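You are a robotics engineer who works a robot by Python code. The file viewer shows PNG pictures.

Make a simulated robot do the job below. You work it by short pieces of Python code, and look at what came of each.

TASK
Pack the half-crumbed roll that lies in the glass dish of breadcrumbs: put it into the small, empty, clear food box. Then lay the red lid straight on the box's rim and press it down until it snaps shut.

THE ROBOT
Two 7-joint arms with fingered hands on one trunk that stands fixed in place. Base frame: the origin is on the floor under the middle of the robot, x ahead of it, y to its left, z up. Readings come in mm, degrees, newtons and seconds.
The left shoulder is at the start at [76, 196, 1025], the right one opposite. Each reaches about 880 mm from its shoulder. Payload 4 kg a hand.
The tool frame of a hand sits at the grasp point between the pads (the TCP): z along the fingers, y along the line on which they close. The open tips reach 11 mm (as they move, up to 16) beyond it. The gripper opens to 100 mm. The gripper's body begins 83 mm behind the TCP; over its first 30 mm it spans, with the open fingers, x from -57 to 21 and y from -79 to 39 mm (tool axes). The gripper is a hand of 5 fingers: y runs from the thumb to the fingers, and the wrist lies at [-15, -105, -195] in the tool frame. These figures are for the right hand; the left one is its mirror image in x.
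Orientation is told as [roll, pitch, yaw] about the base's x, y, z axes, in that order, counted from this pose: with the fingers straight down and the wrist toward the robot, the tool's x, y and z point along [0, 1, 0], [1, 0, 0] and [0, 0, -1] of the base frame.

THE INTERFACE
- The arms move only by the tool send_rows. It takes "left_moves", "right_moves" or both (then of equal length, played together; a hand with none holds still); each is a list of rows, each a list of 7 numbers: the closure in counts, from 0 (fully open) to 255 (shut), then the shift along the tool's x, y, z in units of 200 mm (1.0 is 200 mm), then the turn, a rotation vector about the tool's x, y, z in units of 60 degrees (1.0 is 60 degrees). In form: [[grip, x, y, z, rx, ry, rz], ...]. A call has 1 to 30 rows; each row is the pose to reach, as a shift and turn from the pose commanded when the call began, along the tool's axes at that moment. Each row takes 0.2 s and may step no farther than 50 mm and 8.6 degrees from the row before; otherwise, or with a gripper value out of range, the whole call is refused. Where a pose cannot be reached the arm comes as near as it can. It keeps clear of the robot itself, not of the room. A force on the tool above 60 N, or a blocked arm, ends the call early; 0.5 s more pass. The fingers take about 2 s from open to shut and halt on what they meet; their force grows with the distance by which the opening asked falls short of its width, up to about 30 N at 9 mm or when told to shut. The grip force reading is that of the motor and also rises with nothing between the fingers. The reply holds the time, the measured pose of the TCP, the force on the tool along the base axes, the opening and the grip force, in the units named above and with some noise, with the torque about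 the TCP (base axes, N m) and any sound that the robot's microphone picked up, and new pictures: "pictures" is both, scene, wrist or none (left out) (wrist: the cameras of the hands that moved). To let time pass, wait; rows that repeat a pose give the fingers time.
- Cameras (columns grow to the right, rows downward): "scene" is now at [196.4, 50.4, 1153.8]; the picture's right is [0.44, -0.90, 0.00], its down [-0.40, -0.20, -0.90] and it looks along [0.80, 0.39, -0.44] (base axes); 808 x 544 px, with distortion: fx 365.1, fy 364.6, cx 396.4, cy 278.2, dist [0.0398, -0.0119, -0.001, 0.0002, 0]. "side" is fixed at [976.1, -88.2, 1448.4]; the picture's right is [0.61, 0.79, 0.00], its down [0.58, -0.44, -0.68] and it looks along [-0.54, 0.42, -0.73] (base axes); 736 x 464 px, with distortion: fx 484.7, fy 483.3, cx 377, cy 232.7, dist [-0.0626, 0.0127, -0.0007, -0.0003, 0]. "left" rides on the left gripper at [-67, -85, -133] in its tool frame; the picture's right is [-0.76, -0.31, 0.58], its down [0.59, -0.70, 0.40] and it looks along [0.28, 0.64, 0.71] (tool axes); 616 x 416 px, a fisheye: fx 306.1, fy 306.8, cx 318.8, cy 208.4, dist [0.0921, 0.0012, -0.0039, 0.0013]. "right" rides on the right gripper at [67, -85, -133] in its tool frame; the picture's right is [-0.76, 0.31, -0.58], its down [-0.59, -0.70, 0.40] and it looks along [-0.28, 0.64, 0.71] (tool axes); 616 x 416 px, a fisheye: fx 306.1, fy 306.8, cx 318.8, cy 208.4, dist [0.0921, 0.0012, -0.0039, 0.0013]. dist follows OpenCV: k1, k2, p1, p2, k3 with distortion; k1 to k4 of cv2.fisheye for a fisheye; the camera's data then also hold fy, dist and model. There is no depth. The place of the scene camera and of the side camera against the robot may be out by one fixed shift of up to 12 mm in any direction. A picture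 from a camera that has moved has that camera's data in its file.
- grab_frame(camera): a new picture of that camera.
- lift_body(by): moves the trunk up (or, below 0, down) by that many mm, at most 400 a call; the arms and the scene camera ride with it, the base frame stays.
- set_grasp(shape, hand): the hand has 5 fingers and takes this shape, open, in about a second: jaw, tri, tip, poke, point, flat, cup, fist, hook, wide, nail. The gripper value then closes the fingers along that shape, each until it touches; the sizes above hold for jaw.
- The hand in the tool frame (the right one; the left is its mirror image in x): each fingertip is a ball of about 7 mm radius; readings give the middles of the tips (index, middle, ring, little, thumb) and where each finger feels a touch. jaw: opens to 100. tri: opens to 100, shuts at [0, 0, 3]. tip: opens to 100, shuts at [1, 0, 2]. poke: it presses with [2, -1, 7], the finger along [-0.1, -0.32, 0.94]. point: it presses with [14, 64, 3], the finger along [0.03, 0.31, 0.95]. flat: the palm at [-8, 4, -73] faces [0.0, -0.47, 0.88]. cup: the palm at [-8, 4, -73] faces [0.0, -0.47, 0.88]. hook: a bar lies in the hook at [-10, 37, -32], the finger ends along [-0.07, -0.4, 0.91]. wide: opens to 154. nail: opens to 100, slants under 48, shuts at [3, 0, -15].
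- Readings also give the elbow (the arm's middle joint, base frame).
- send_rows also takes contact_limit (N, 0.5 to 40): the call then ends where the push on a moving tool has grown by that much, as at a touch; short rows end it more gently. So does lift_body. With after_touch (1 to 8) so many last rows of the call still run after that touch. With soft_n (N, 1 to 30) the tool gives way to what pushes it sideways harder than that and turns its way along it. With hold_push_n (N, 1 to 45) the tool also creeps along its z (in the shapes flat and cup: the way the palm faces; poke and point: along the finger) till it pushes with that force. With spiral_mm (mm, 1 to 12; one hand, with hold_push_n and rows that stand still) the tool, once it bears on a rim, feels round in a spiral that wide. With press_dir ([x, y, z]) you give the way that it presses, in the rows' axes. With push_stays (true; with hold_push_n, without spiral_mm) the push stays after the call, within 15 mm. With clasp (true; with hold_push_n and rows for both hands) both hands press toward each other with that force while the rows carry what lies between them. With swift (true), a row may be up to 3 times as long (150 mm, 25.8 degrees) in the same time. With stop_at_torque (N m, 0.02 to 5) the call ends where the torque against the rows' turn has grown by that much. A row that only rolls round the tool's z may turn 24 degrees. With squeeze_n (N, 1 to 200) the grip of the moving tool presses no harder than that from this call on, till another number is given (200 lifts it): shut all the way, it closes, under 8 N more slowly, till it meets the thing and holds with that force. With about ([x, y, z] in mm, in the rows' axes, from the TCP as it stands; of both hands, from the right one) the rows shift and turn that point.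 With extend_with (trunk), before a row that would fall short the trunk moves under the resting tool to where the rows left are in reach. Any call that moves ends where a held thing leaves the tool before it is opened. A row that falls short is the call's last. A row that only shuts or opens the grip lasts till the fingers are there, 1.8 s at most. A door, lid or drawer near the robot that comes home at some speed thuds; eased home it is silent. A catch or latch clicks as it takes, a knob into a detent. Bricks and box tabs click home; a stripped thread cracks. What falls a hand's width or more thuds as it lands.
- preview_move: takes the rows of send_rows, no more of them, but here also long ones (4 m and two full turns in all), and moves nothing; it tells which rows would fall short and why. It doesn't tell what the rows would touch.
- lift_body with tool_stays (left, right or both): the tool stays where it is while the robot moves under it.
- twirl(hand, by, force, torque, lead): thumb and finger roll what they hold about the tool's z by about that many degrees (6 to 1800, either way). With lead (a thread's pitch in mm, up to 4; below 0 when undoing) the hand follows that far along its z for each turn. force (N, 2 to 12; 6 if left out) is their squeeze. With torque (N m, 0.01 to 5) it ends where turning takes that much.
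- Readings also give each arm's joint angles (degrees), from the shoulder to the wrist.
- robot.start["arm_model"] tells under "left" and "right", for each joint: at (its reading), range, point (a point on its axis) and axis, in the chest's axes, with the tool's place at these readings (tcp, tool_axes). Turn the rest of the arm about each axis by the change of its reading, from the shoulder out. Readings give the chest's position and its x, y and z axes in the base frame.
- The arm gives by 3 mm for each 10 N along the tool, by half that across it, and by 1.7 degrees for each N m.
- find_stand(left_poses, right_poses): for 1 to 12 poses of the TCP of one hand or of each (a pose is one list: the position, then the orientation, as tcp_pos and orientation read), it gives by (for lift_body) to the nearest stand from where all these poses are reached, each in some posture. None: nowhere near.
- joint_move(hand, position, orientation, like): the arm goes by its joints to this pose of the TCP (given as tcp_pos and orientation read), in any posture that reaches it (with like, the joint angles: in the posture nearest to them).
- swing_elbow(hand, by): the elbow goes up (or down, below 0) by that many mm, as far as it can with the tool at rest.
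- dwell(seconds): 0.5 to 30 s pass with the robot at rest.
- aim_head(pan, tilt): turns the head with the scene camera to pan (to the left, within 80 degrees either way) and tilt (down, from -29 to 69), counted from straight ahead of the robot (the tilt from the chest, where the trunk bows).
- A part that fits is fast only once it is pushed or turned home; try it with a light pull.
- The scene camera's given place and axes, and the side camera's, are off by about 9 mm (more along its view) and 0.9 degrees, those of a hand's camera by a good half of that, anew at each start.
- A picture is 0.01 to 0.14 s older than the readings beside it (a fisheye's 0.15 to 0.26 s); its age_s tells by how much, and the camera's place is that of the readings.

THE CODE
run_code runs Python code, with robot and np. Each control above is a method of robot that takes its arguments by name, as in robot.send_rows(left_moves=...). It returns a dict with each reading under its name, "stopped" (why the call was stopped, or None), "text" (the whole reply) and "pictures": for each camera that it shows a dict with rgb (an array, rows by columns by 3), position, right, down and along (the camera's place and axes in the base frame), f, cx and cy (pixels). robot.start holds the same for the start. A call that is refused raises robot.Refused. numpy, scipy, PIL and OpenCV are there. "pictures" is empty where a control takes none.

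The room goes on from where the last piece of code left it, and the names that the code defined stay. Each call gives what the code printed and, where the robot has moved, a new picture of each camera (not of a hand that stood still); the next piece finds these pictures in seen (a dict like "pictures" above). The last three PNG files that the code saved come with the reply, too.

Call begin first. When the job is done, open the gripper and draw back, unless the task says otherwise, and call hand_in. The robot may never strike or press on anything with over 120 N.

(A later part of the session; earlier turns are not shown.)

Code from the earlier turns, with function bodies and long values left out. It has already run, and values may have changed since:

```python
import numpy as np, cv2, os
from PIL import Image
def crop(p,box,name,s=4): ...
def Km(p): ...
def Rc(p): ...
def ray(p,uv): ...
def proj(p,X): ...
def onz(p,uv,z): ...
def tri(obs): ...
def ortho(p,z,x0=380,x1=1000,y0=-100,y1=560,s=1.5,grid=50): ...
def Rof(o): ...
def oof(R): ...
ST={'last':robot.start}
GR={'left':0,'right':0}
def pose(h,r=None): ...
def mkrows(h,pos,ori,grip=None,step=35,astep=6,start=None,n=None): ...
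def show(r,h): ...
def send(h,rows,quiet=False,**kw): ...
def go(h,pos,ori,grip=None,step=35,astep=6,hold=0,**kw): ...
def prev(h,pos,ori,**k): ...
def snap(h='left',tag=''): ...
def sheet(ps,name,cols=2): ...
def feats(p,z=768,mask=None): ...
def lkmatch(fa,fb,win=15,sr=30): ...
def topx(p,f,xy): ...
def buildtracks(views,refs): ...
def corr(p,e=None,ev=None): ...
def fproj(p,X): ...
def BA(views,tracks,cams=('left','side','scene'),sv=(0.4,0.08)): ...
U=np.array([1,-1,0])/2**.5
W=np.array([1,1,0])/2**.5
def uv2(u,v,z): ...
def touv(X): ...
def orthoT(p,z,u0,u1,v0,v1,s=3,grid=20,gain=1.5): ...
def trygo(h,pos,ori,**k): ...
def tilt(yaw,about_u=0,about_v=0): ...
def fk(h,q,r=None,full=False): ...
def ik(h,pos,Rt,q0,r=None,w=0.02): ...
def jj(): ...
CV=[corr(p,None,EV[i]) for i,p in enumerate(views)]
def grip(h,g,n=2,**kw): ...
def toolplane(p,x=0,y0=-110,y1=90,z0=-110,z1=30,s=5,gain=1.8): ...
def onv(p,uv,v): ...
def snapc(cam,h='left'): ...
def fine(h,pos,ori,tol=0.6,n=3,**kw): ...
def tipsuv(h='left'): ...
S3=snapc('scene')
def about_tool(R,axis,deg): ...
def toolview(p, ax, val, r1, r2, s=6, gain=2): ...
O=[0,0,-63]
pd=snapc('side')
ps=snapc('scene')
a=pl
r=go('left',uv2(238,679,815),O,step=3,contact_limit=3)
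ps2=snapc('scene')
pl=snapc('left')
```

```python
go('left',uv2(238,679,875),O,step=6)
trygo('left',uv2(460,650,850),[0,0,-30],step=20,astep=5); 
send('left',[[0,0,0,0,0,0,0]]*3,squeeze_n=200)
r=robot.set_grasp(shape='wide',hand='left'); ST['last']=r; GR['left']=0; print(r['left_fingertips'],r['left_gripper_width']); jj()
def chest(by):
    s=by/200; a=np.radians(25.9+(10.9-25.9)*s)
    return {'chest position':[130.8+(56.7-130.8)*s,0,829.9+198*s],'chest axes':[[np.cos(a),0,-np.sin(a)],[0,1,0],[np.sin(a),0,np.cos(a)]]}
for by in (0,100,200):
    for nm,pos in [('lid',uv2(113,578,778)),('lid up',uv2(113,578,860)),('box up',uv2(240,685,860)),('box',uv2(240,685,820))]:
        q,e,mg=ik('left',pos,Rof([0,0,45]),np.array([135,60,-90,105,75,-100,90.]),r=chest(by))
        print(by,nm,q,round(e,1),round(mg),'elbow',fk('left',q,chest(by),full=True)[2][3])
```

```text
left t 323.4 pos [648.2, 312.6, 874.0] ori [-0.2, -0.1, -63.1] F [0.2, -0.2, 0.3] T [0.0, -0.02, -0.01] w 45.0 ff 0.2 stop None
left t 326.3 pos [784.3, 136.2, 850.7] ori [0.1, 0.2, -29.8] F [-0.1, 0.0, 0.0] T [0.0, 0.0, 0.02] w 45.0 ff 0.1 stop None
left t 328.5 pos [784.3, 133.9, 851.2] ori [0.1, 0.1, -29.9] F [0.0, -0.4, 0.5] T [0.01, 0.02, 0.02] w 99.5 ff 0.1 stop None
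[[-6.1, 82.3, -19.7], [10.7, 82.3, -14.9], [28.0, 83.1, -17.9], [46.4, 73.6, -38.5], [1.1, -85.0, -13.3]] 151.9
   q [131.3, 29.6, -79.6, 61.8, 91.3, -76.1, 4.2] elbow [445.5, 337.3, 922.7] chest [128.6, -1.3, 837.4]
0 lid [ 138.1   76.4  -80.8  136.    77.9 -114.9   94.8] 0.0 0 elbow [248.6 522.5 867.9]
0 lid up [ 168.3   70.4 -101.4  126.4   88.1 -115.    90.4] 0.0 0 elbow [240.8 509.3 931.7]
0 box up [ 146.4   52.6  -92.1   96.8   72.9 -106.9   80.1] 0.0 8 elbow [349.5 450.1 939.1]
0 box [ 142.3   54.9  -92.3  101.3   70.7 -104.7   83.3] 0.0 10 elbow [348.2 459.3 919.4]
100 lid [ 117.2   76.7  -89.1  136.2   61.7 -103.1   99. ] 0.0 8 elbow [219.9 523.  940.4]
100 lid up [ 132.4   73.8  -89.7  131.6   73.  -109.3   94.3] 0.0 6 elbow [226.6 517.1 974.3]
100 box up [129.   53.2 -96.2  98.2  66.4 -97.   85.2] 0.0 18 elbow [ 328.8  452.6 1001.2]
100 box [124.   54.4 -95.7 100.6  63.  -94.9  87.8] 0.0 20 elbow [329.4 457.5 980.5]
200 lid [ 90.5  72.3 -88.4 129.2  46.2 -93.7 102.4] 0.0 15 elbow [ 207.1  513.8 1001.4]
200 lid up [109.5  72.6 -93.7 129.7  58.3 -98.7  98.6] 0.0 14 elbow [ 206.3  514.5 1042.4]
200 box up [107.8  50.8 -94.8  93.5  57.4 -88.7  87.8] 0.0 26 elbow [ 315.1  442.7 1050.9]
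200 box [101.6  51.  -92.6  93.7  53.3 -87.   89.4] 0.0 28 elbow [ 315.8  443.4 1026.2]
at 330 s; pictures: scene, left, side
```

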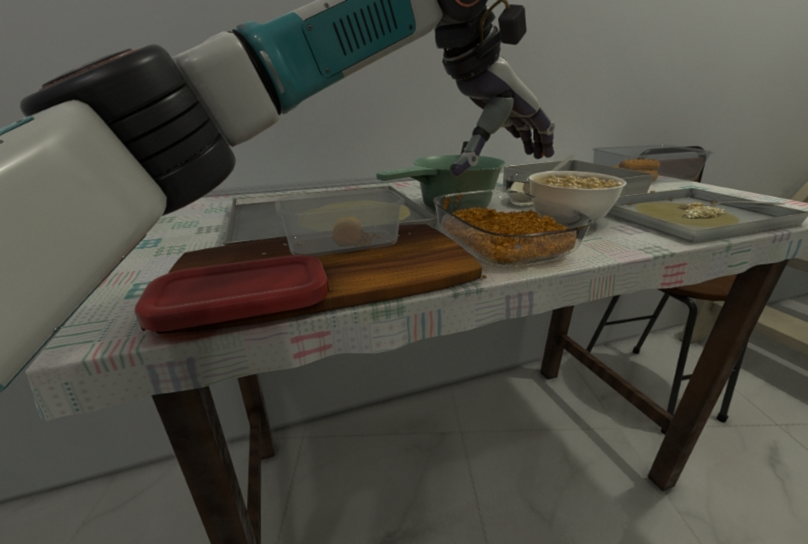

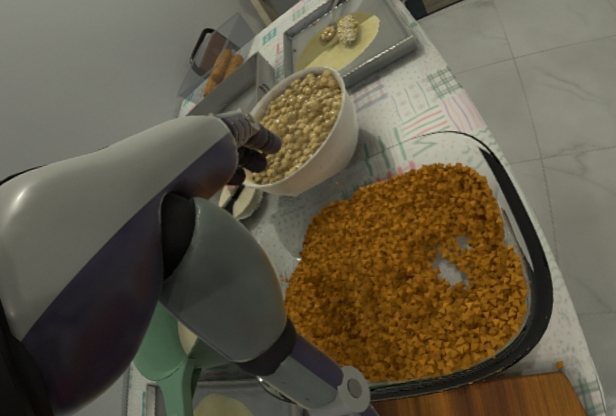

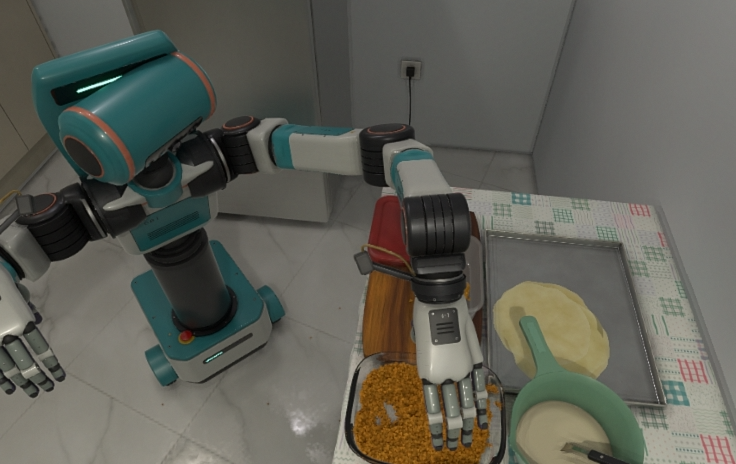

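```python
O=[0,0,45]
trygo('left',uv2(260,650,900),O,step=20,astep=5); jj()
r=robot.lift_body(by=160,tool_stays='left'); ST['last']=r; show(r,'left'); jj()
B=[]
for pos,ori in [(uv2(200,690,880),O),(uv2(170,660,900),O),(uv2(140,730,880),[0,0,30]),(uv2(60,620,860),O)]:
    if trygo('left',pos,ori,step=20): B.append(snapc('left')); jj()
Bd=snapc('side')
sheet([orthoT(p,826,140,340,620,750,s=3.5,grid=10) for p in B[:3]+[Bd]],'a.png')
sheet([orthoT(p,778,10,210,515,645,s=3.5,grid=10) for p in B[3:]+[CV[2],CV[3],CV[4]]],'b.png')
```

```text
left t 333.3 pos [641.2, 275.6, 898.8] ori [0.0, -0.2, 45.3] F [0.0, -0.7, -0.1] T [-0.01, 0.02, -0.01] w 152.8 ff 0.3 stop None
   q [147.3, 47.2, -89.4, 95.5, 75.2, -112.0, 83.3] elbow [360.9, 429.7, 966.7] chest [127.1, 0.5, 837.2]
left t 336.4 pos [641.4, 275.2, 898.4] ori [0.1, -0.2, 45.2] F [-0.1, 0.1, 0.9] T [0.05, 0.01, 0.0] w 152.8 ff 0.0 stop None
   q [122.5, 47.6, -100.5, 97.4, 66.4, -94.5, 91.7] elbow [325.8, 429.7, 1074.7] chest [65.9, 0.5, 995.6]
left t 337.6 pos [630.8, 347.6, 880.8] ori [-0.3, 0.0, 45.1] F [-0.4, 0.2, -0.7] T [0.02, 0.03, -0.01] w 152.8 ff 0.1 stop None
   q [122.7, 57.2, -103.2, 99.3, 64.3, -89.0, 85.9] elbow [284.9, 471.9, 1056.6] chest [66.4, 1.0, 997.4]
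left t 339.1 pos [587.1, 345.4, 899.9] ori [-0.3, -0.1, 45.1] F [-0.5, 0.0, -0.5] T [0.04, -0.02, 0.01] w 152.8 ff 0.1 stop None
   q [125.2, 62.2, -101.1, 108.3, 65.4, -94.4, 87.2] elbow [259.1, 487.2, 1060.0] chest [66.4, 1.0, 997.4]
left t 341.2 pos [613.2, 419.1, 880.0] ori [0.0, 0.2, 30.0] F [0.2, 0.5, -0.4] T [-0.01, 0.0, -0.01] w 152.8 ff 0.0 stop None
   q [121.7, 69.6, -100.8, 99.2, 65.7, -77.2, 61.4] elbow [225.3, 504.9, 1041.3] chest [64.9, 0.8, 1001.0]
left t 343.6 pos [482.5, 396.8, 857.6] ori [0.2, -0.3, 45.1] F [-1.0, 0.6, 0.2] T [0.01, 0.02, 0.03] w 152.8 ff 0.1 stop None
   q [120.3, 83.1, -97.9, 128.1, 60.2, -95.3, 86.3] elbow [155.1, 535.6, 1012.2] chest [64.9, 0.8, 1001.0]
at 345 s; pictures: scene, right, left, side, a.png, b.png
```

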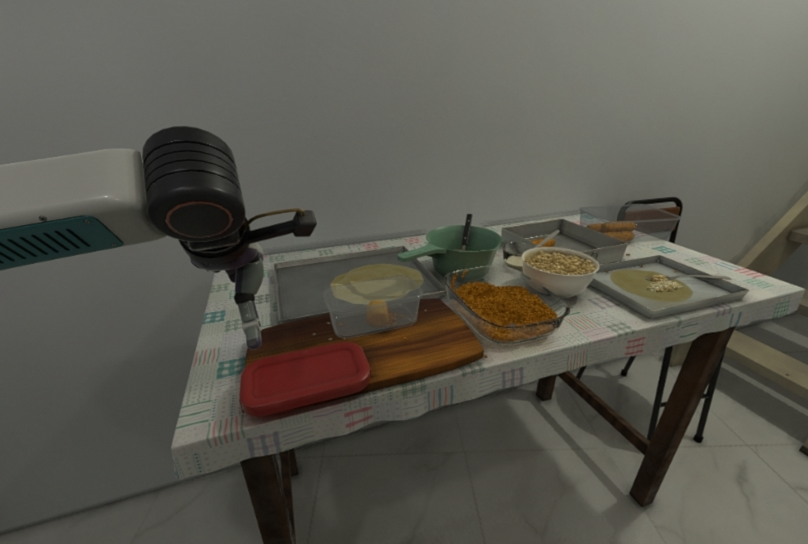

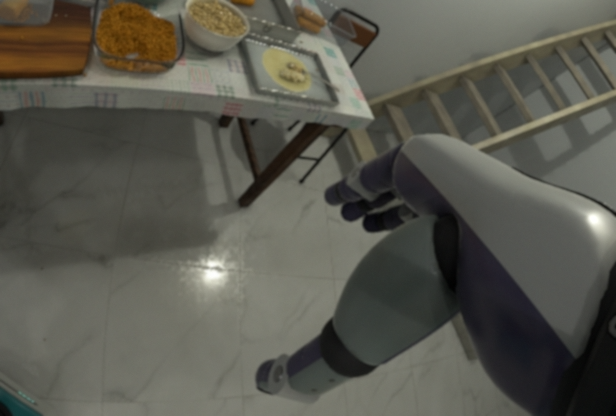

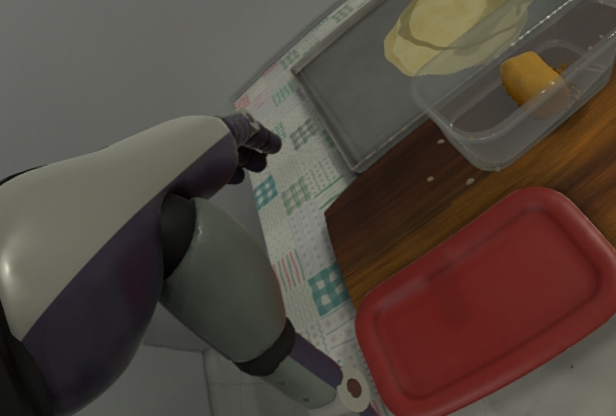

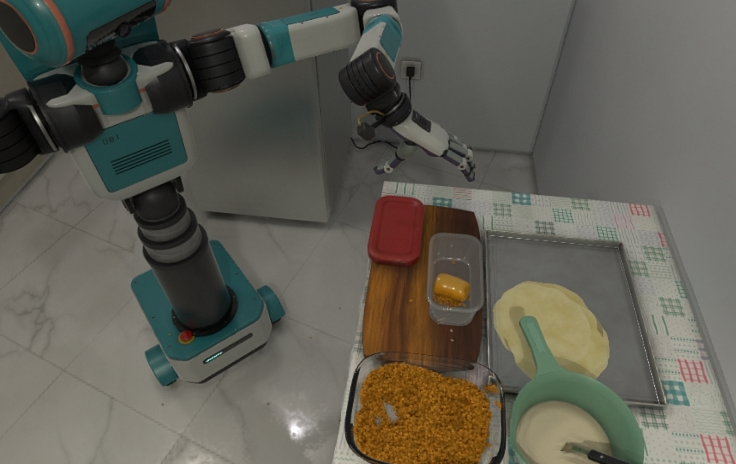

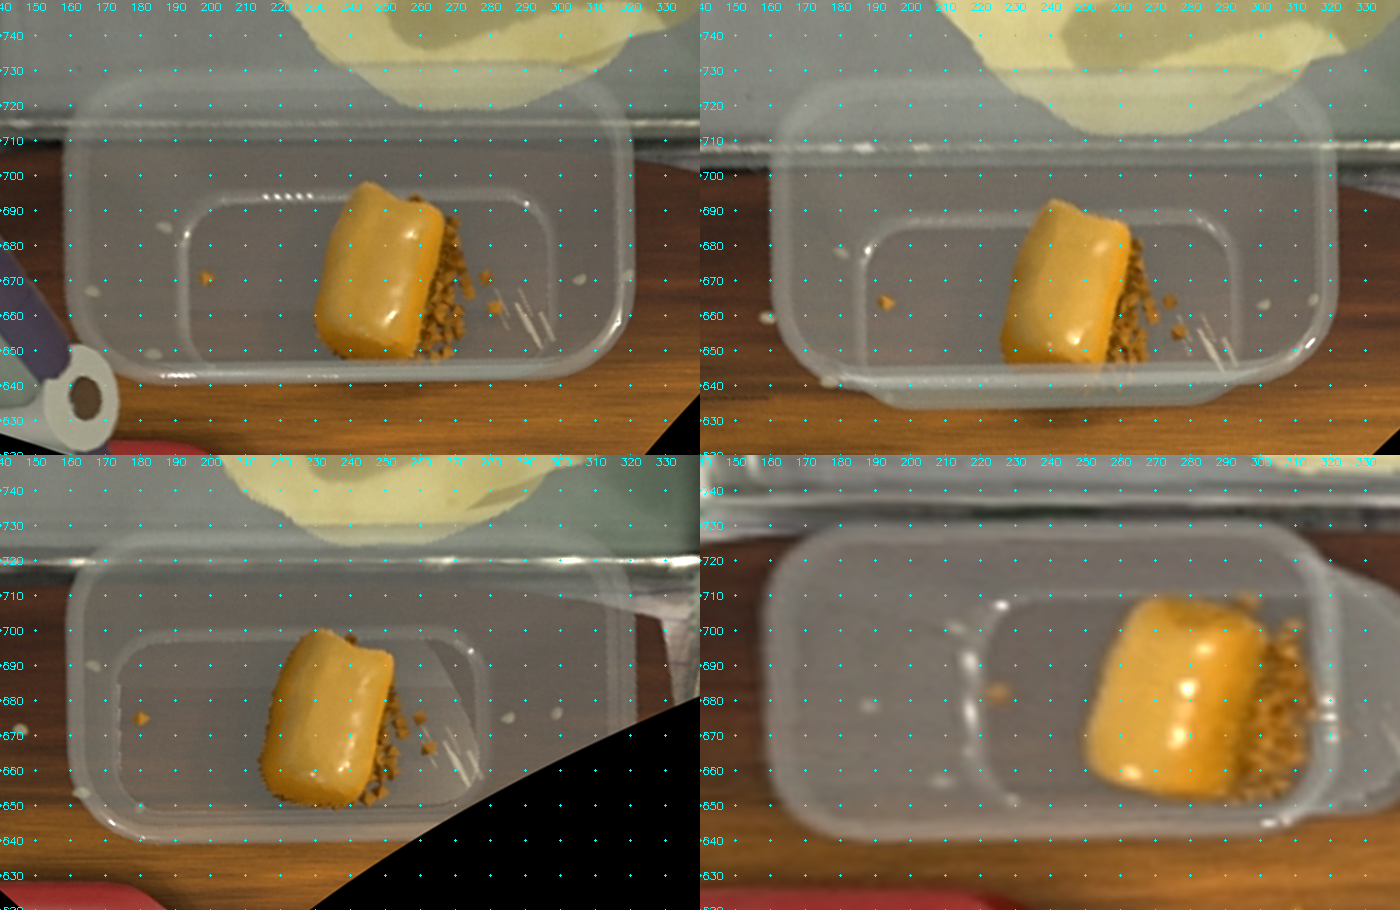

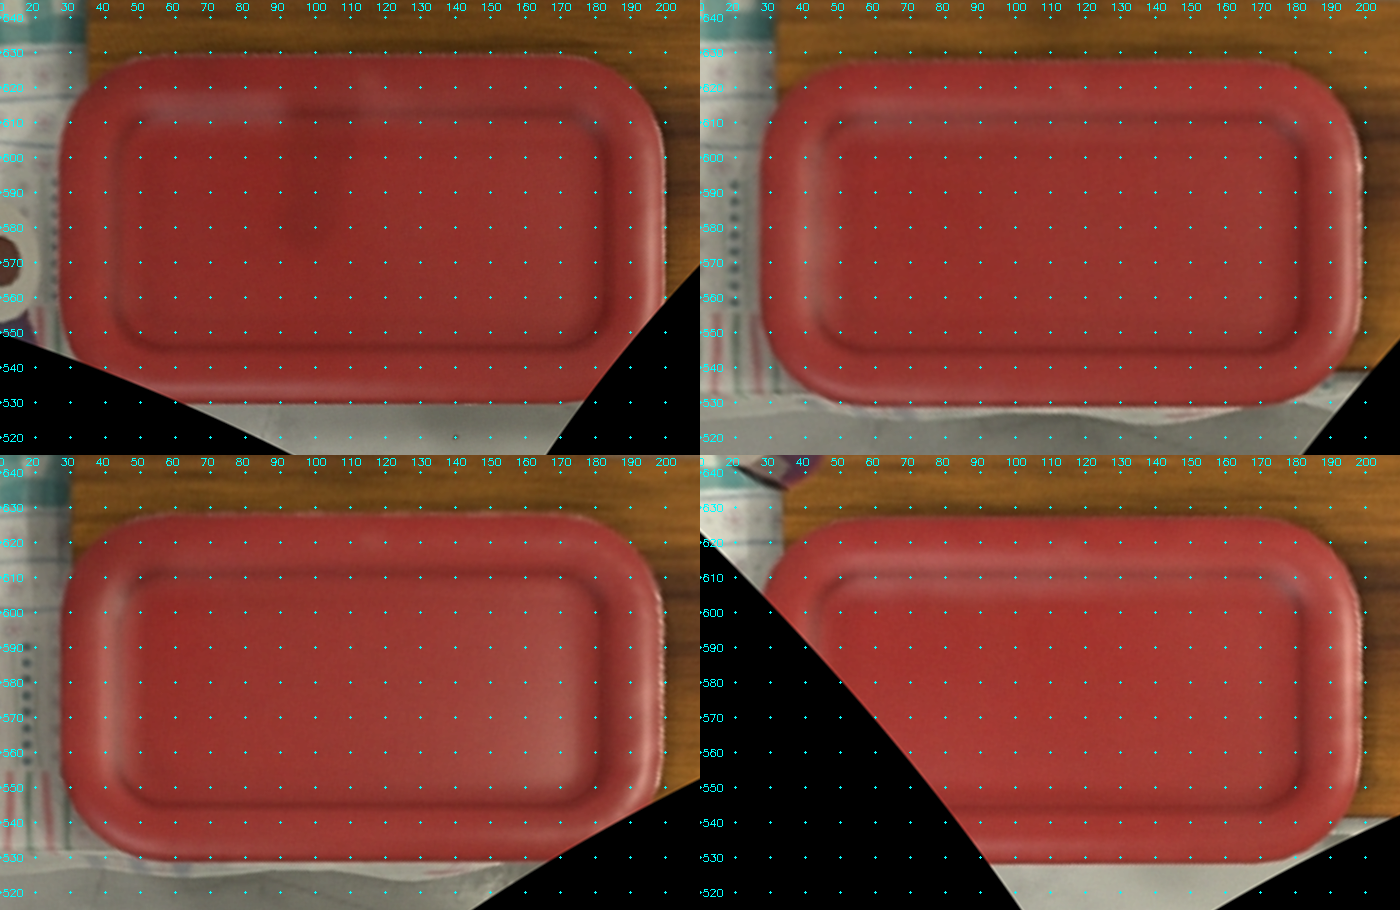

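```python
def vertview(p,v,u0,u1,z0,z1,s=6,gain=2):
    us=np.arange(u0,u1,1/s); zs=np.arange(z1,z0,-1/s); ZZ,UU=np.meshgrid(zs,us,indexing='ij')
    X=UU.reshape(-1,1)*U+v*W+ZZ.reshape(-1,1)*np.array([0,0,1]); uv=proj(p,X).astype(np.float32)
    im=cv2.remap(p['rgb'],uv[:,0].reshape(UU.shape),uv[:,1].reshape(UU.shape),cv2.INTER_CUBIC)
    im=np.ascontiguousarray(np.clip(im.astype(float)*gain,0,255).astype(np.uint8))
    for z in range(z0,z1,10):
        cv2.putText(im,str(z),(2,(z1-z)*s+4),0,0.35,(0,255,255),1)
        for u in range(u0,u1,10): cv2.drawMarker(im,((u-u0)*s,(z1-z)*s),(0,255,255),0,3,1)
    for u in range(u0,u1,20): cv2.putText(im,str(u),((u-u0)*s-10,10),0,0.35,(0,255,255),1)
    return im
sheet([vertview(S3,529,10,230,740,810),vertview(S3,640.5,130,350,760,830+0)],'a.png',1)
for g in (60,80,92):
    r=grip('left',g); print(r['left_fingertips'])
grip('left',50)
```

```text
left t 346.4 pos [482.5, 396.5, 857.9] ori [0.1, -0.3, 45.0] F [-0.9, 0.0, -0.4] T [-0.01, 0.01, 0.01] w 117.2 ff 0.1 stop None
[[-5.8, 64.6, -4.7], [11.1, 65.9, -1.7], [28.1, 65.3, -5.4], [43.2, 60.5, -26.2], [0.8, -65.9, -0.7]]
left t 348.3 pos [482.5, 396.5, 857.9] ori [0.1, -0.3, 45.0] F [-0.1, -0.3, -0.4] T [0.01, 0.02, 0.02] w 98.1 ff 0.0 stop None
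[[-5.4, 51.9, 0.0], [10.6, 56.7, 2.0], [27.5, 56.9, 0.0], [42.8, 53.3, -20.7], [-0.4, -48.0, 4.0]]
left t 349.7 pos [482.5, 396.5, 857.9] ori [0.1, -0.3, 45.0] F [0.5, -0.8, 0.4] T [-0.01, 0.02, -0.01] w 98.4 ff 0.0 stop None
[[-6.3, 54.8, 0.2], [11.0, 56.6, 4.5], [27.5, 56.9, 0.0], [42.8, 53.3, -20.7], [-0.3, -56.1, 2.8]]
left t 351.2 pos [482.5, 396.5, 857.9] ori [0.1, -0.3, 45.0] F [-0.1, 0.3, -0.3] T [-0.02, -0.01, 0.0] w 123.8 ff 0.0 stop None
at 351 s; pictures: scene, left, side, a.png
```

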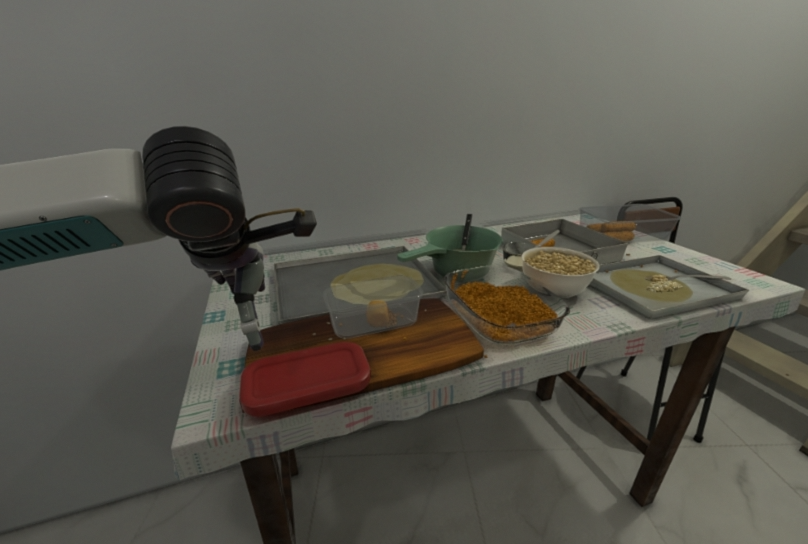

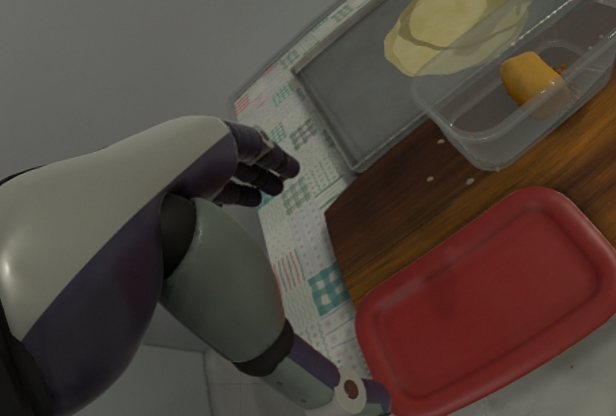

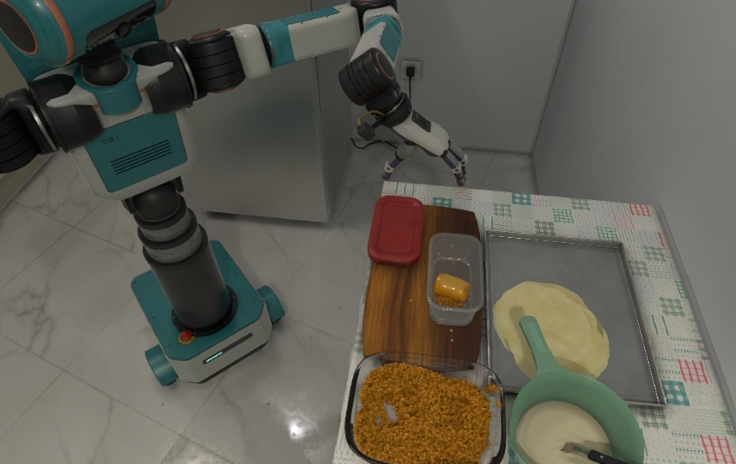

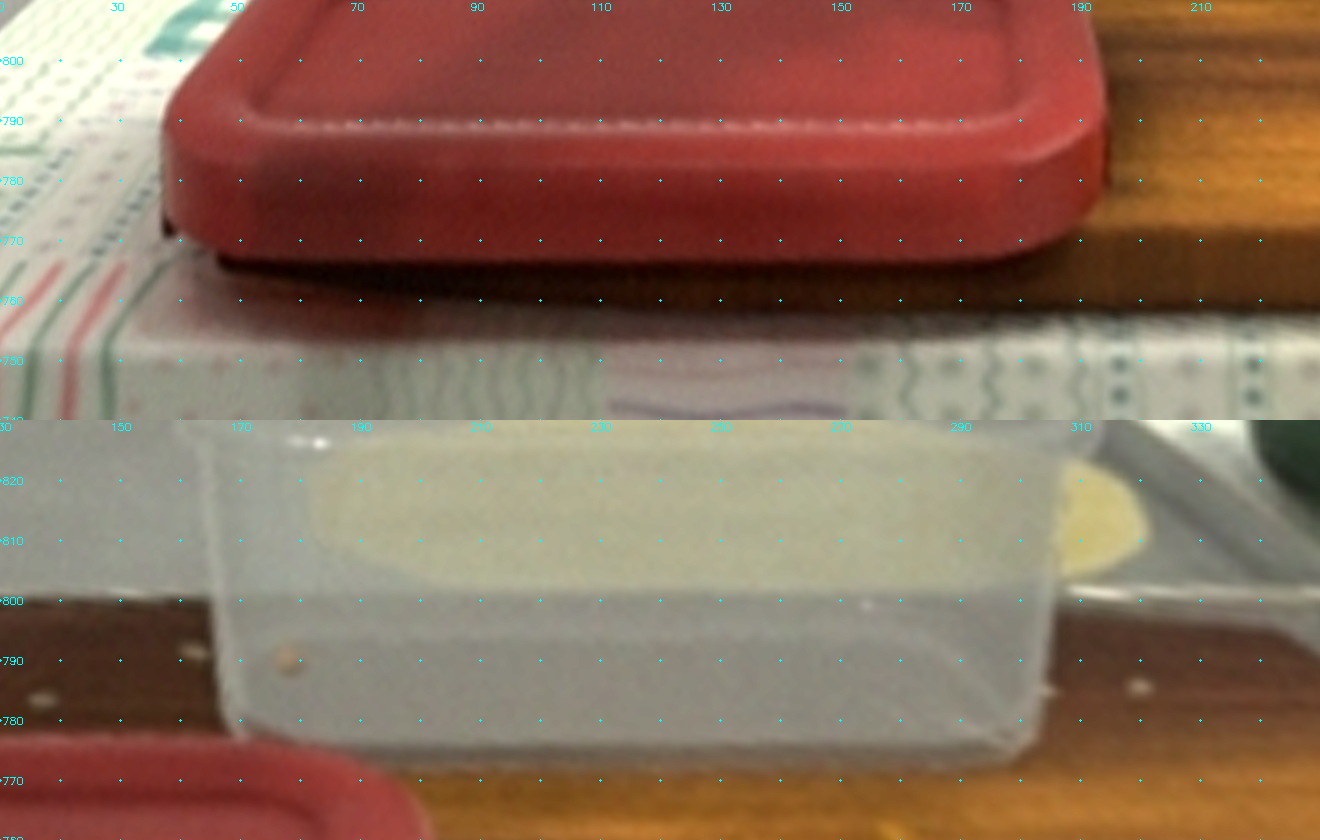

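```python
trygo('left',uv2(250,640,890),[0,0,10],step=25); 
r=trygo('left',uv2(460,630,850),[0,0,-20],step=25); jj()
ims=[]
if r:
    for sh in ('tip','point','wide'):
        r=robot.set_grasp(shape=sh,hand='left'); ST['last']=r; GR['left']=0; ims.append(snapc('left')['rgb'][80:280,180:420])
    r=grip('left',50); print(r['left_fingertips']); ims.append(snapc('left')['rgb'][80:280,180:420])
    sheet([cv2.resize(np.clip(i*1.8,0,255).astype(np.uint8),None,fx=3,fy=3,interpolation=cv2.INTER_CUBIC) for i in ims],'a.png')
```

```text
left t 353.5 pos [628.9, 274.0, 892.0] ori [0.0, 0.4, 10.0] F [0.0, 0.1, 1.0] T [0.03, 0.0, -0.02] w 123.8 ff 0.0 stop None
left t 355.8 pos [769.9, 120.6, 849.0] ori [0.0, -0.3, -20.0] F [0.3, -0.3, -0.1] T [-0.03, -0.01, -0.01] w 123.8 ff 0.0 stop None
   q [107.8, 27.9, -92.3, 63.3, 83.2, -56.6, 18.5] elbow [400.1, 328.2, 1026.7] chest [64.2, 0.7, 1003.1]
left t 362.4 pos [769.8, 120.6, 848.9] ori [0.1, -0.3, -20.0] F [0.1, 0.2, 0.1] T [0.01, 0.01, -0.01] w 123.1 ff 0.1 stop None
[[-6.3, 68.0, -7.2], [11.0, 68.7, -2.8], [27.0, 70.0, -7.0], [43.3, 65.9, -29.0], [1.0, -69.9, -3.0]]
at 363 s; pictures: scene, left, side, a.png
```

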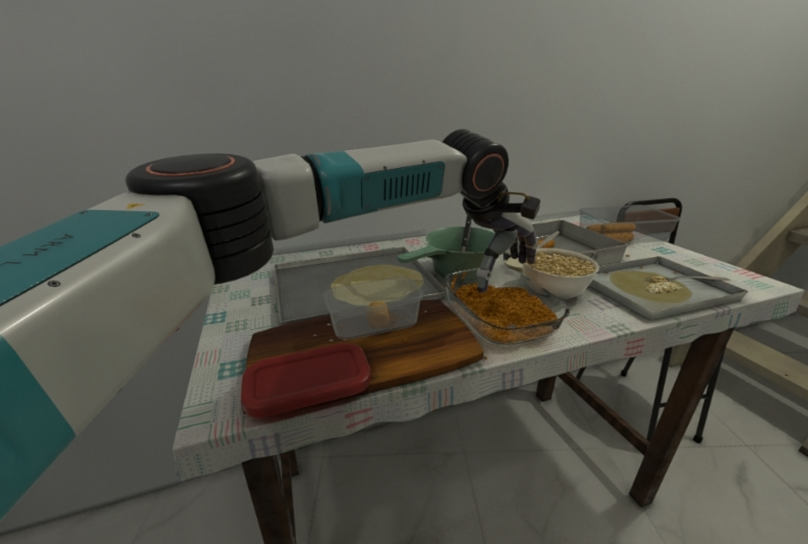

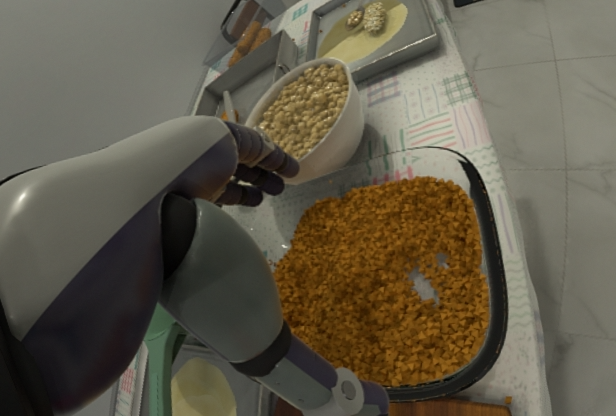

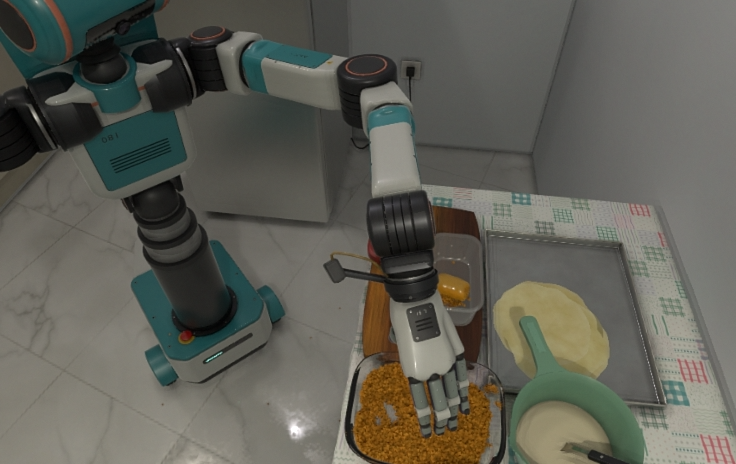

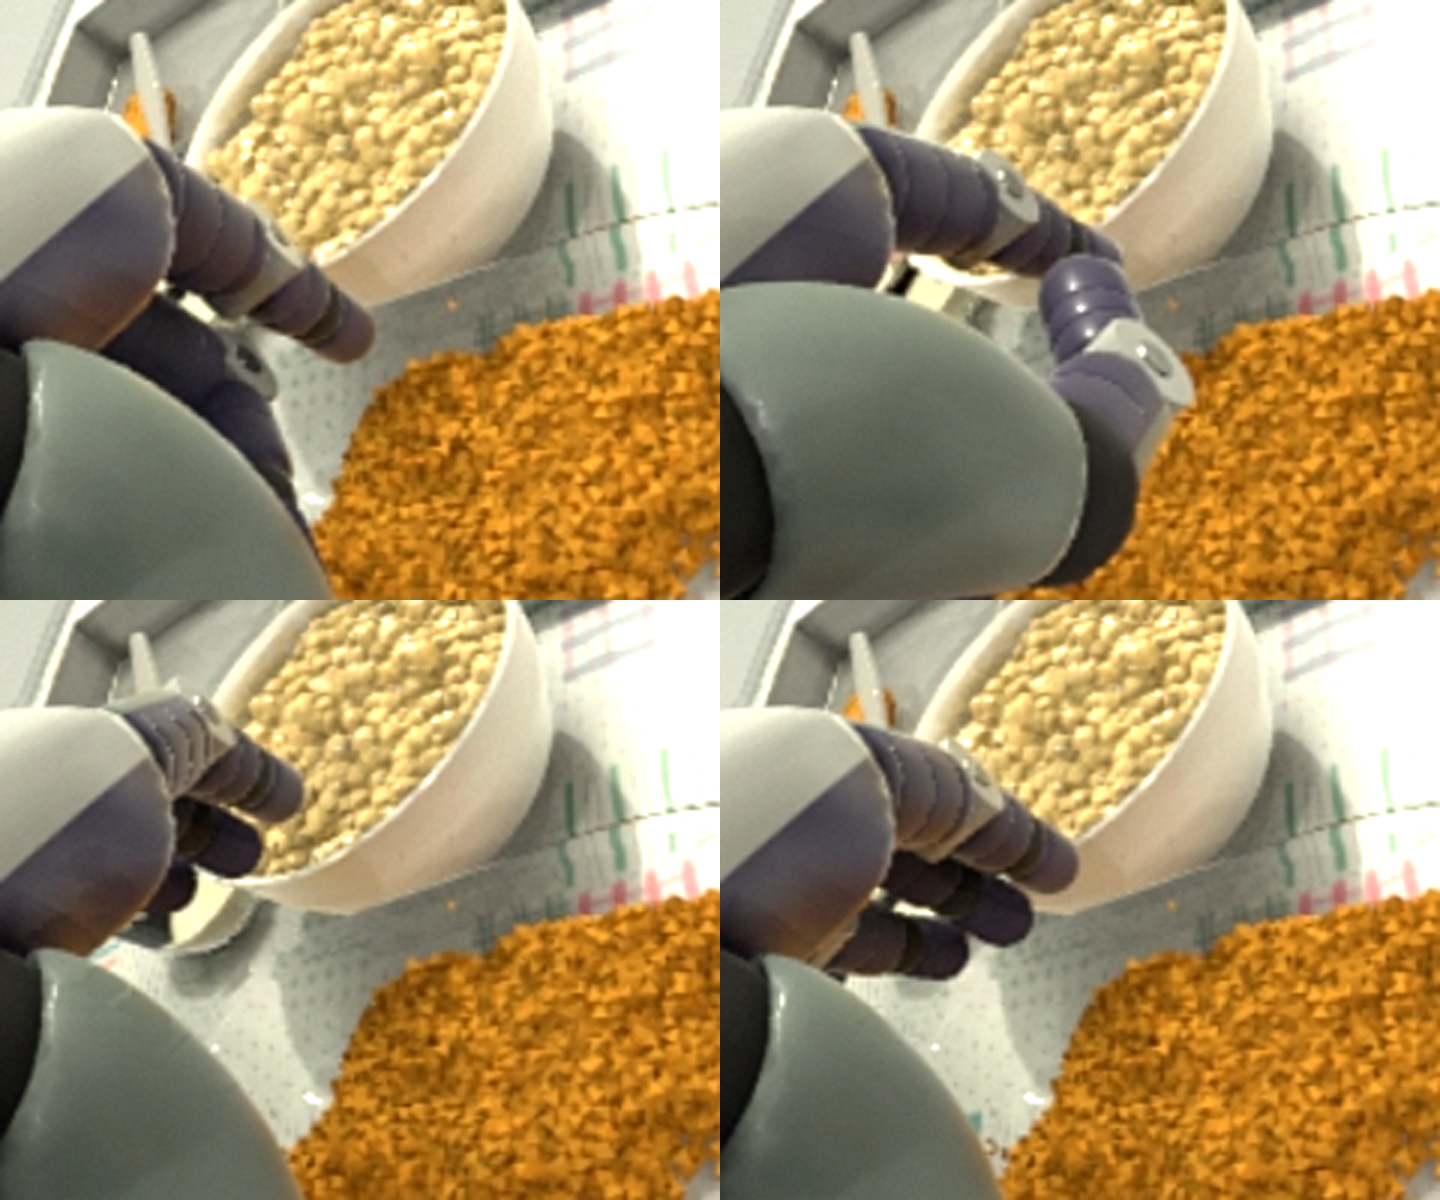

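```python
O=[0,0,45]
trygo('left',uv2(280,600,890),[0,0,10],step=25)
trygo('left',uv2(118.5,578.6,850),O,step=25,grip=62); jj()
go('left',uv2(118.5,578.6,800),O,step=10); fine('left',uv2(118.5,578.6,797),O); print(tipsuv())
r=go('left',uv2(118.5,578.6,769),O,step=1.5,contact_limit=2); print(touv(r['left_tcp_pos'])); print(tipsuv()); print([l for l in r['text'].split('\n') if 'touch' in l])
pl=snapc('left'); Image.fromarray(cv2.resize(pl['rgb'],None,fx=2,fy=2,interpolation=cv2.INTER_CUBIC)).save('a.png'); show(ST['last'],'left')
```

```text
left t 365.0 pos [622.1, 227.8, 890.7] ori [-0.4, -0.1, 10.1] F [0.0, -0.4, 0.3] T [0.0, -0.02, 0.0] w 123.0 ff 0.1 stop None
left t 366.9 pos [494.4, 326.0, 851.2] ori [0.3, -0.1, 44.7] F [0.6, 0.3, 0.0] T [0.0, 0.01, 0.04] w 115.6 ff 0.1 stop None
   q [120.9, 71.7, -102.1, 130.0, 61.5, -98.2, 99.4] elbow [210.7, 511.0, 1040.1] chest [63.5, -0.8, 1006.8]
left t 368.5 pos [492.9, 323.5, 799.1] ori [0.1, 0.0, 45.0] F [0.0, -0.1, 0.1] T [0.01, 0.01, 0.0] w 115.6 ff 0.1 stop None
  at uvz [117.3 578.1 796.4] [-0.4, 0.2, 45.0] F [-0.5, -0.2, -0.7] w 115.6 None
[[124.1 640.8 801.3]
 [106.9 643.4 797. ]
 [ 90.  643.9 801.3]
 [ 74.2 639.1 821.9]
 [116.8 511.8 798.9]]
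left t 374.6 pos [494.5, 325.4, 771.8] ori [0.1, -0.2, 45.0] F [0.2, -0.8, 0.7] T [0.05, -0.06, -0.03] w 116.2 ff 0.0 stop stopped in row 19 (left hand): the force on the tool changed by as much as was asked; the commanded pose now lies on the row's line, as far along as the tool got
[119.6 579.8 771.8]
[[126.4 642.4 777.1]
 [108.  645.  772.2]
 [ 92.3 645.5 777.4]
 [ 76.7 640.7 798.1]
 [119.1 513.4 773.9]]
['left_touch: [-, [9.8, 67.0, 4.3], -, -, -]']
left t 375.1 pos [494.6, 325.4, 771.7] ori [0.1, -0.1, 45.0] F [0.0, 0.0, 1.4] T [0.02, -0.07, 0.01] w 116.3 ff 0.0 stop None
at 375 s; pictures: scene, left, side, a.png
```

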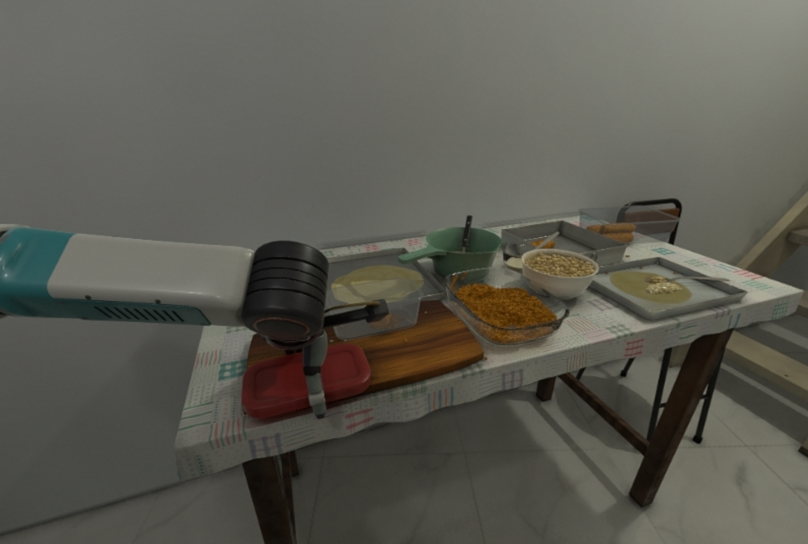

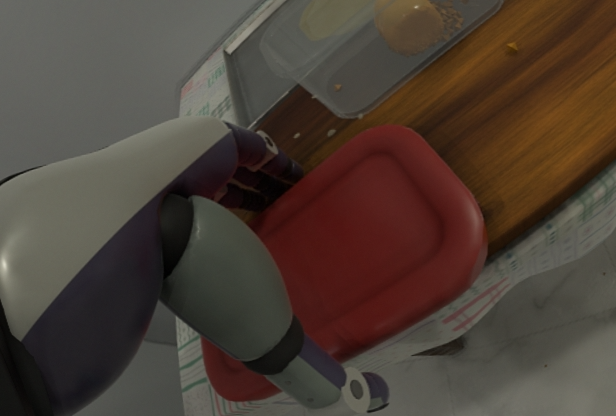

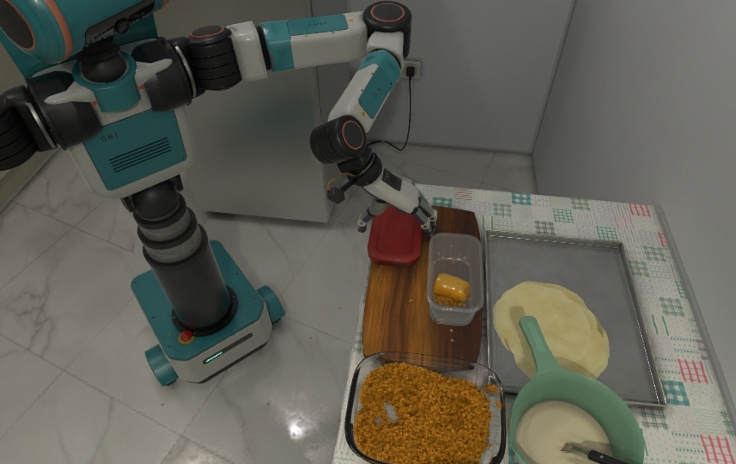

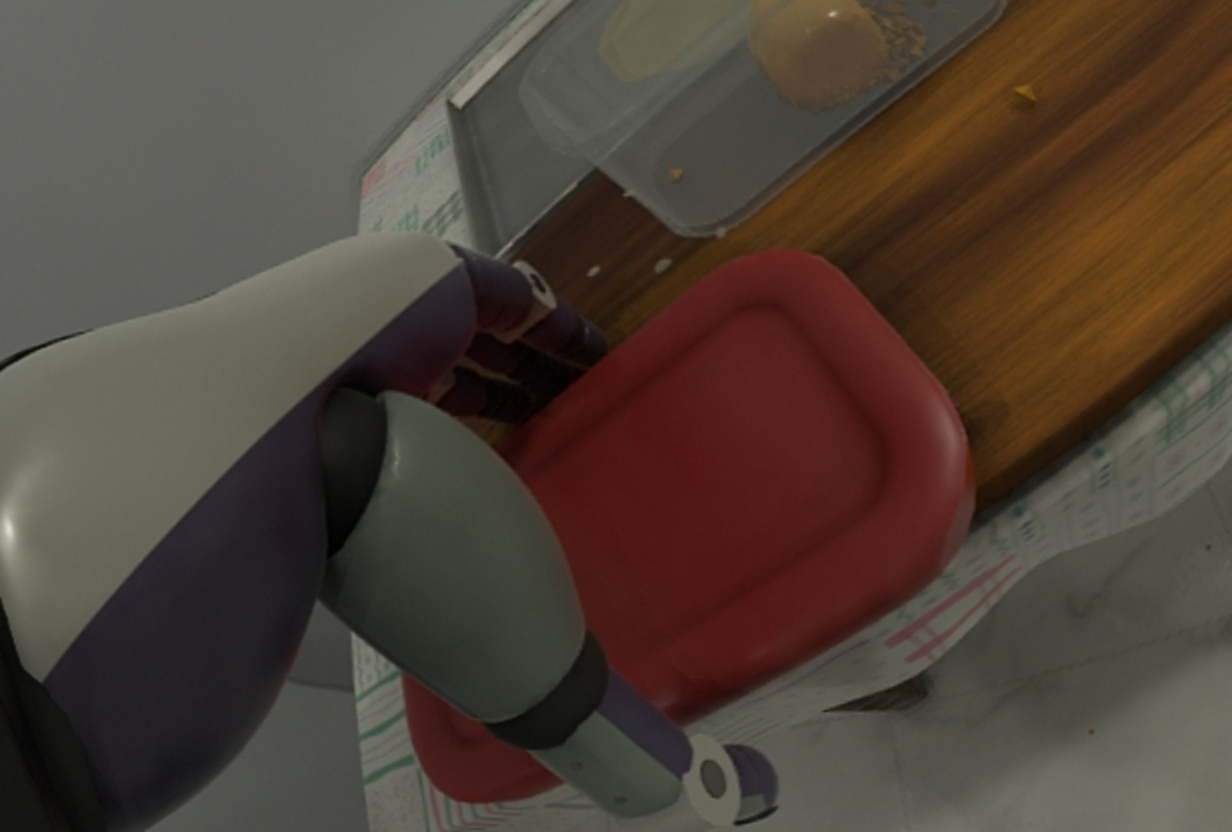

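```python
fine('left',uv2(118.5,578.8,777.2),O,tol=0.8)
r=send('left',[[125,0,0,0,0,0,0]]*4,squeeze_n=8); print(tipsuv()); print([l for l in r['text'].split('\n') if 'touch' in l or 'left_mean' in l])
pl=snapc('left'); PL0=pl; Image.fromarray(cv2.resize(pl['rgb'],None,fx=2,fy=2,interpolation=cv2.INTER_CUBIC)).save('a.png'); show(ST['last'],'left')
```

```text
at uvz [118.9 578.8 777.5] [-0.3, 0.3, 45.1] F [0.1, -0.2, -0.8] w 116.2 None
left t 378.4 pos [493.4, 326.5, 778.3] ori [-0.3, 0.3, 45.1] F [0.9, 0.4, 2.2] T [0.0, 0.02, -0.02] w 98.6 ff 8.1 stop None
[[124.  631.9 776.8]
 [107.2 629.2 774. ]
 [ 90.3 629.8 777.2]
 [ 75.  626.6 794.1]
 [118.7 521.9 775.1]]
['left_mean force: [-0.04, 0.0, 0.82]', 'left_touch: [[-7.8, 45.7, -6.0], [11.2, 46.1, 4.9], [28.1, 43.9, -4.1], -, [0.1, -53.1, 0.6]]']
left t 378.9 pos [493.4, 326.6, 778.3] ori [-0.4, 0.2, 45.1] F [0.2, 0.0, 2.8] T [0.03, -0.03, -0.02] w 98.1 ff 8.1 stop None
at 379 s; pictures: scene, left, side, a.png
```

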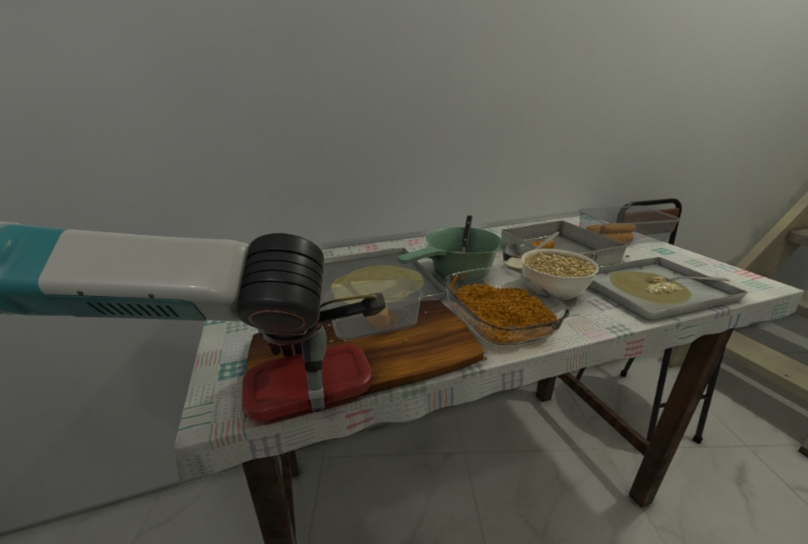

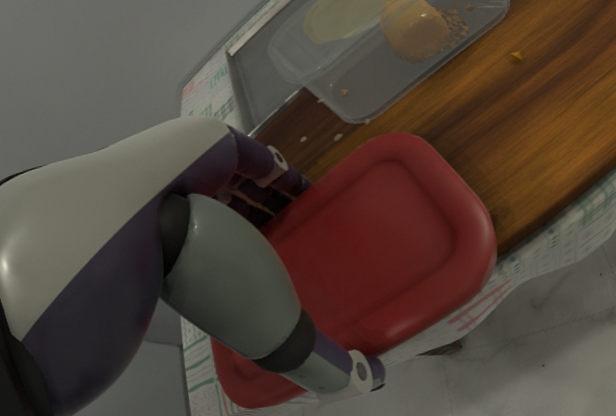

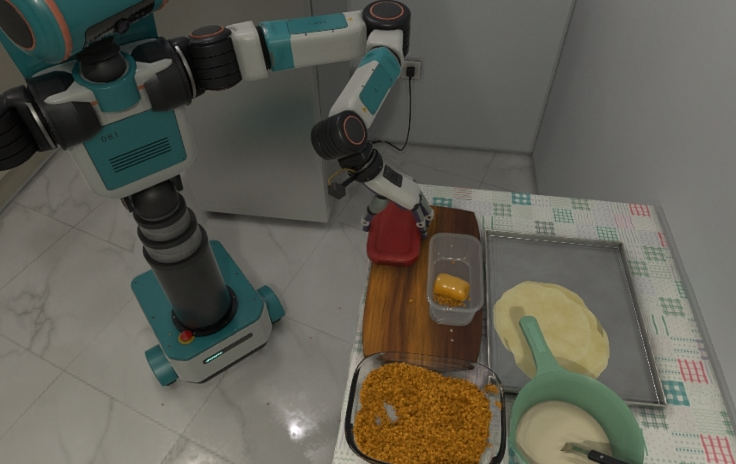

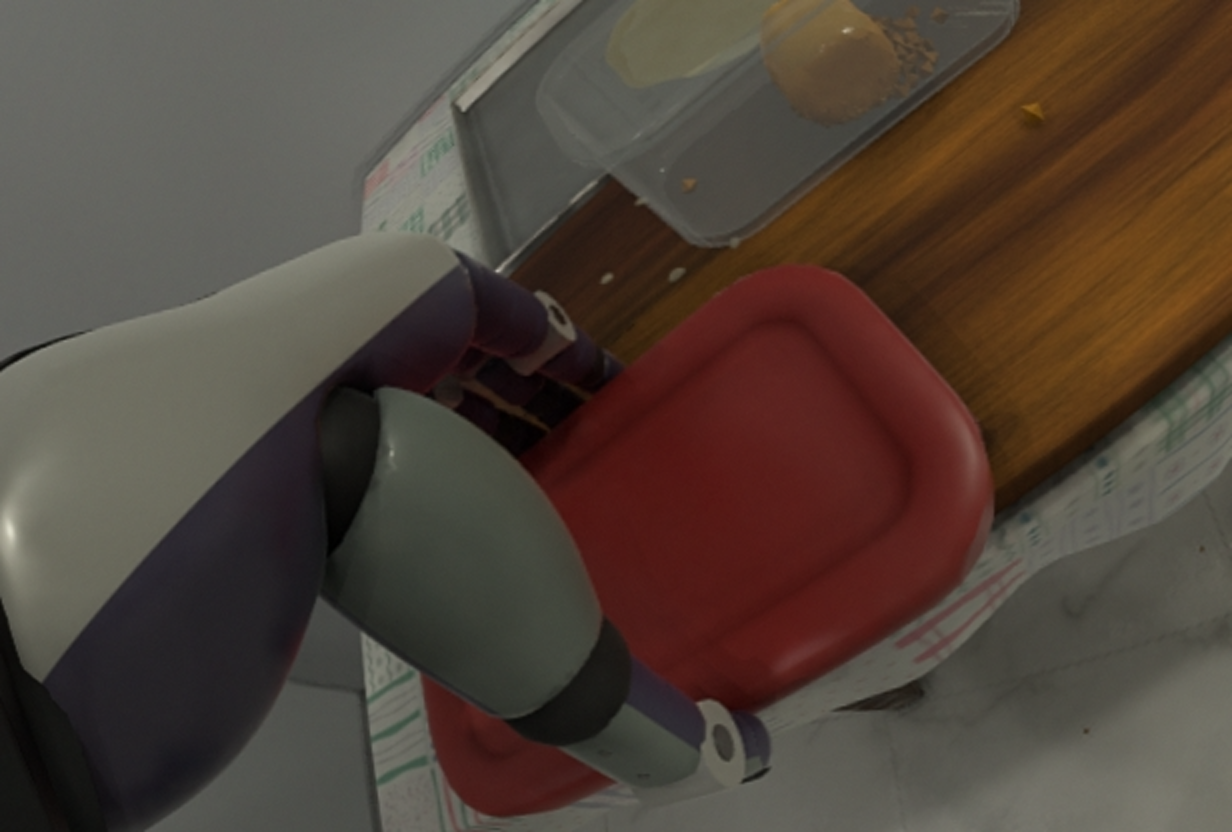

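```python
r=go('left',uv2(118.5,579.5,800),O,step=3,hold=2); print(r['left_fingertips']); print([l for l in r['text'].split('\n') if 'touch' in l or 'left_mean' in l])
if not r['stopped']:
    r=go('left',uv2(118.5,579.5,862),O,step=8,hold=2); print(r['left_fingertips']); print([l for l in r['text'].split('\n') if 'touch' in l or 'left_mean' in l]); jj()
PL1=snapc('left'); ps=snapc('scene'); pd=snapc('side')
sheet([toolview(PL0,2,-3,(-100,100),(-70,70),s=3,gain=1.5),toolview(PL1,2,-3,(-100,100),(-70,70),s=3,gain=1.5),toolview(pd,2,-3,(-100,100),(-70,70),s=3,gain=1.5),toolview(ps,2,-3,(-100,100),(-70,70),s=3,gain=1.5)],'a.png')
```

```text
left t 381.1 pos [493.3, 325.6, 799.0] ori [0.1, 0.0, 45.0] F [0.1, 0.4, -0.6] T [-0.01, 0.01, -0.01] w 98.0 ff 8.3 stop None
[[-6.1, 52.1, 1.3], [10.8, 49.5, 4.0], [27.6, 50.1, 0.7], [42.8, 45.9, -16.6], [0.2, -58.2, 1.7]]
['left_mean force: [-0.5, 0.63, -0.33]', 'left_touch: [[-7.2, 44.8, -6.0], [10.3, 44.7, 3.0], [28.3, 44.5, -3.2], -, [0.4, -52.9, -1.3]]']
left t 383.3 pos [495.3, 325.0, 862.2] ori [0.2, 0.0, 45.0] F [0.5, 0.1, -0.2] T [0.03, -0.01, -0.02] w 94.4 ff 7.8 stop None
[[-6.1, 52.1, 1.3], [10.8, 49.5, 4.0], [27.0, 49.9, 1.1], [42.8, 45.9, -16.6], [-1.4, -58.3, 2.9]]
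['left_mean force: [0.22, 0.29, -0.29]', 'left_touch: [[-7.2, 45.0, -5.9], [10.7, 45.0, 3.2], [27.7, 43.5, -2.7], -, [-0.9, -53.4, -0.4]]']
   q [118.0, 71.8, -96.7, 129.6, 62.5, -100.3, 98.2] elbow [213.7, 514.7, 1034.1] chest [63.7, -0.9, 1006.7]
at 385 s; pictures: scene, left, side, a.png
```

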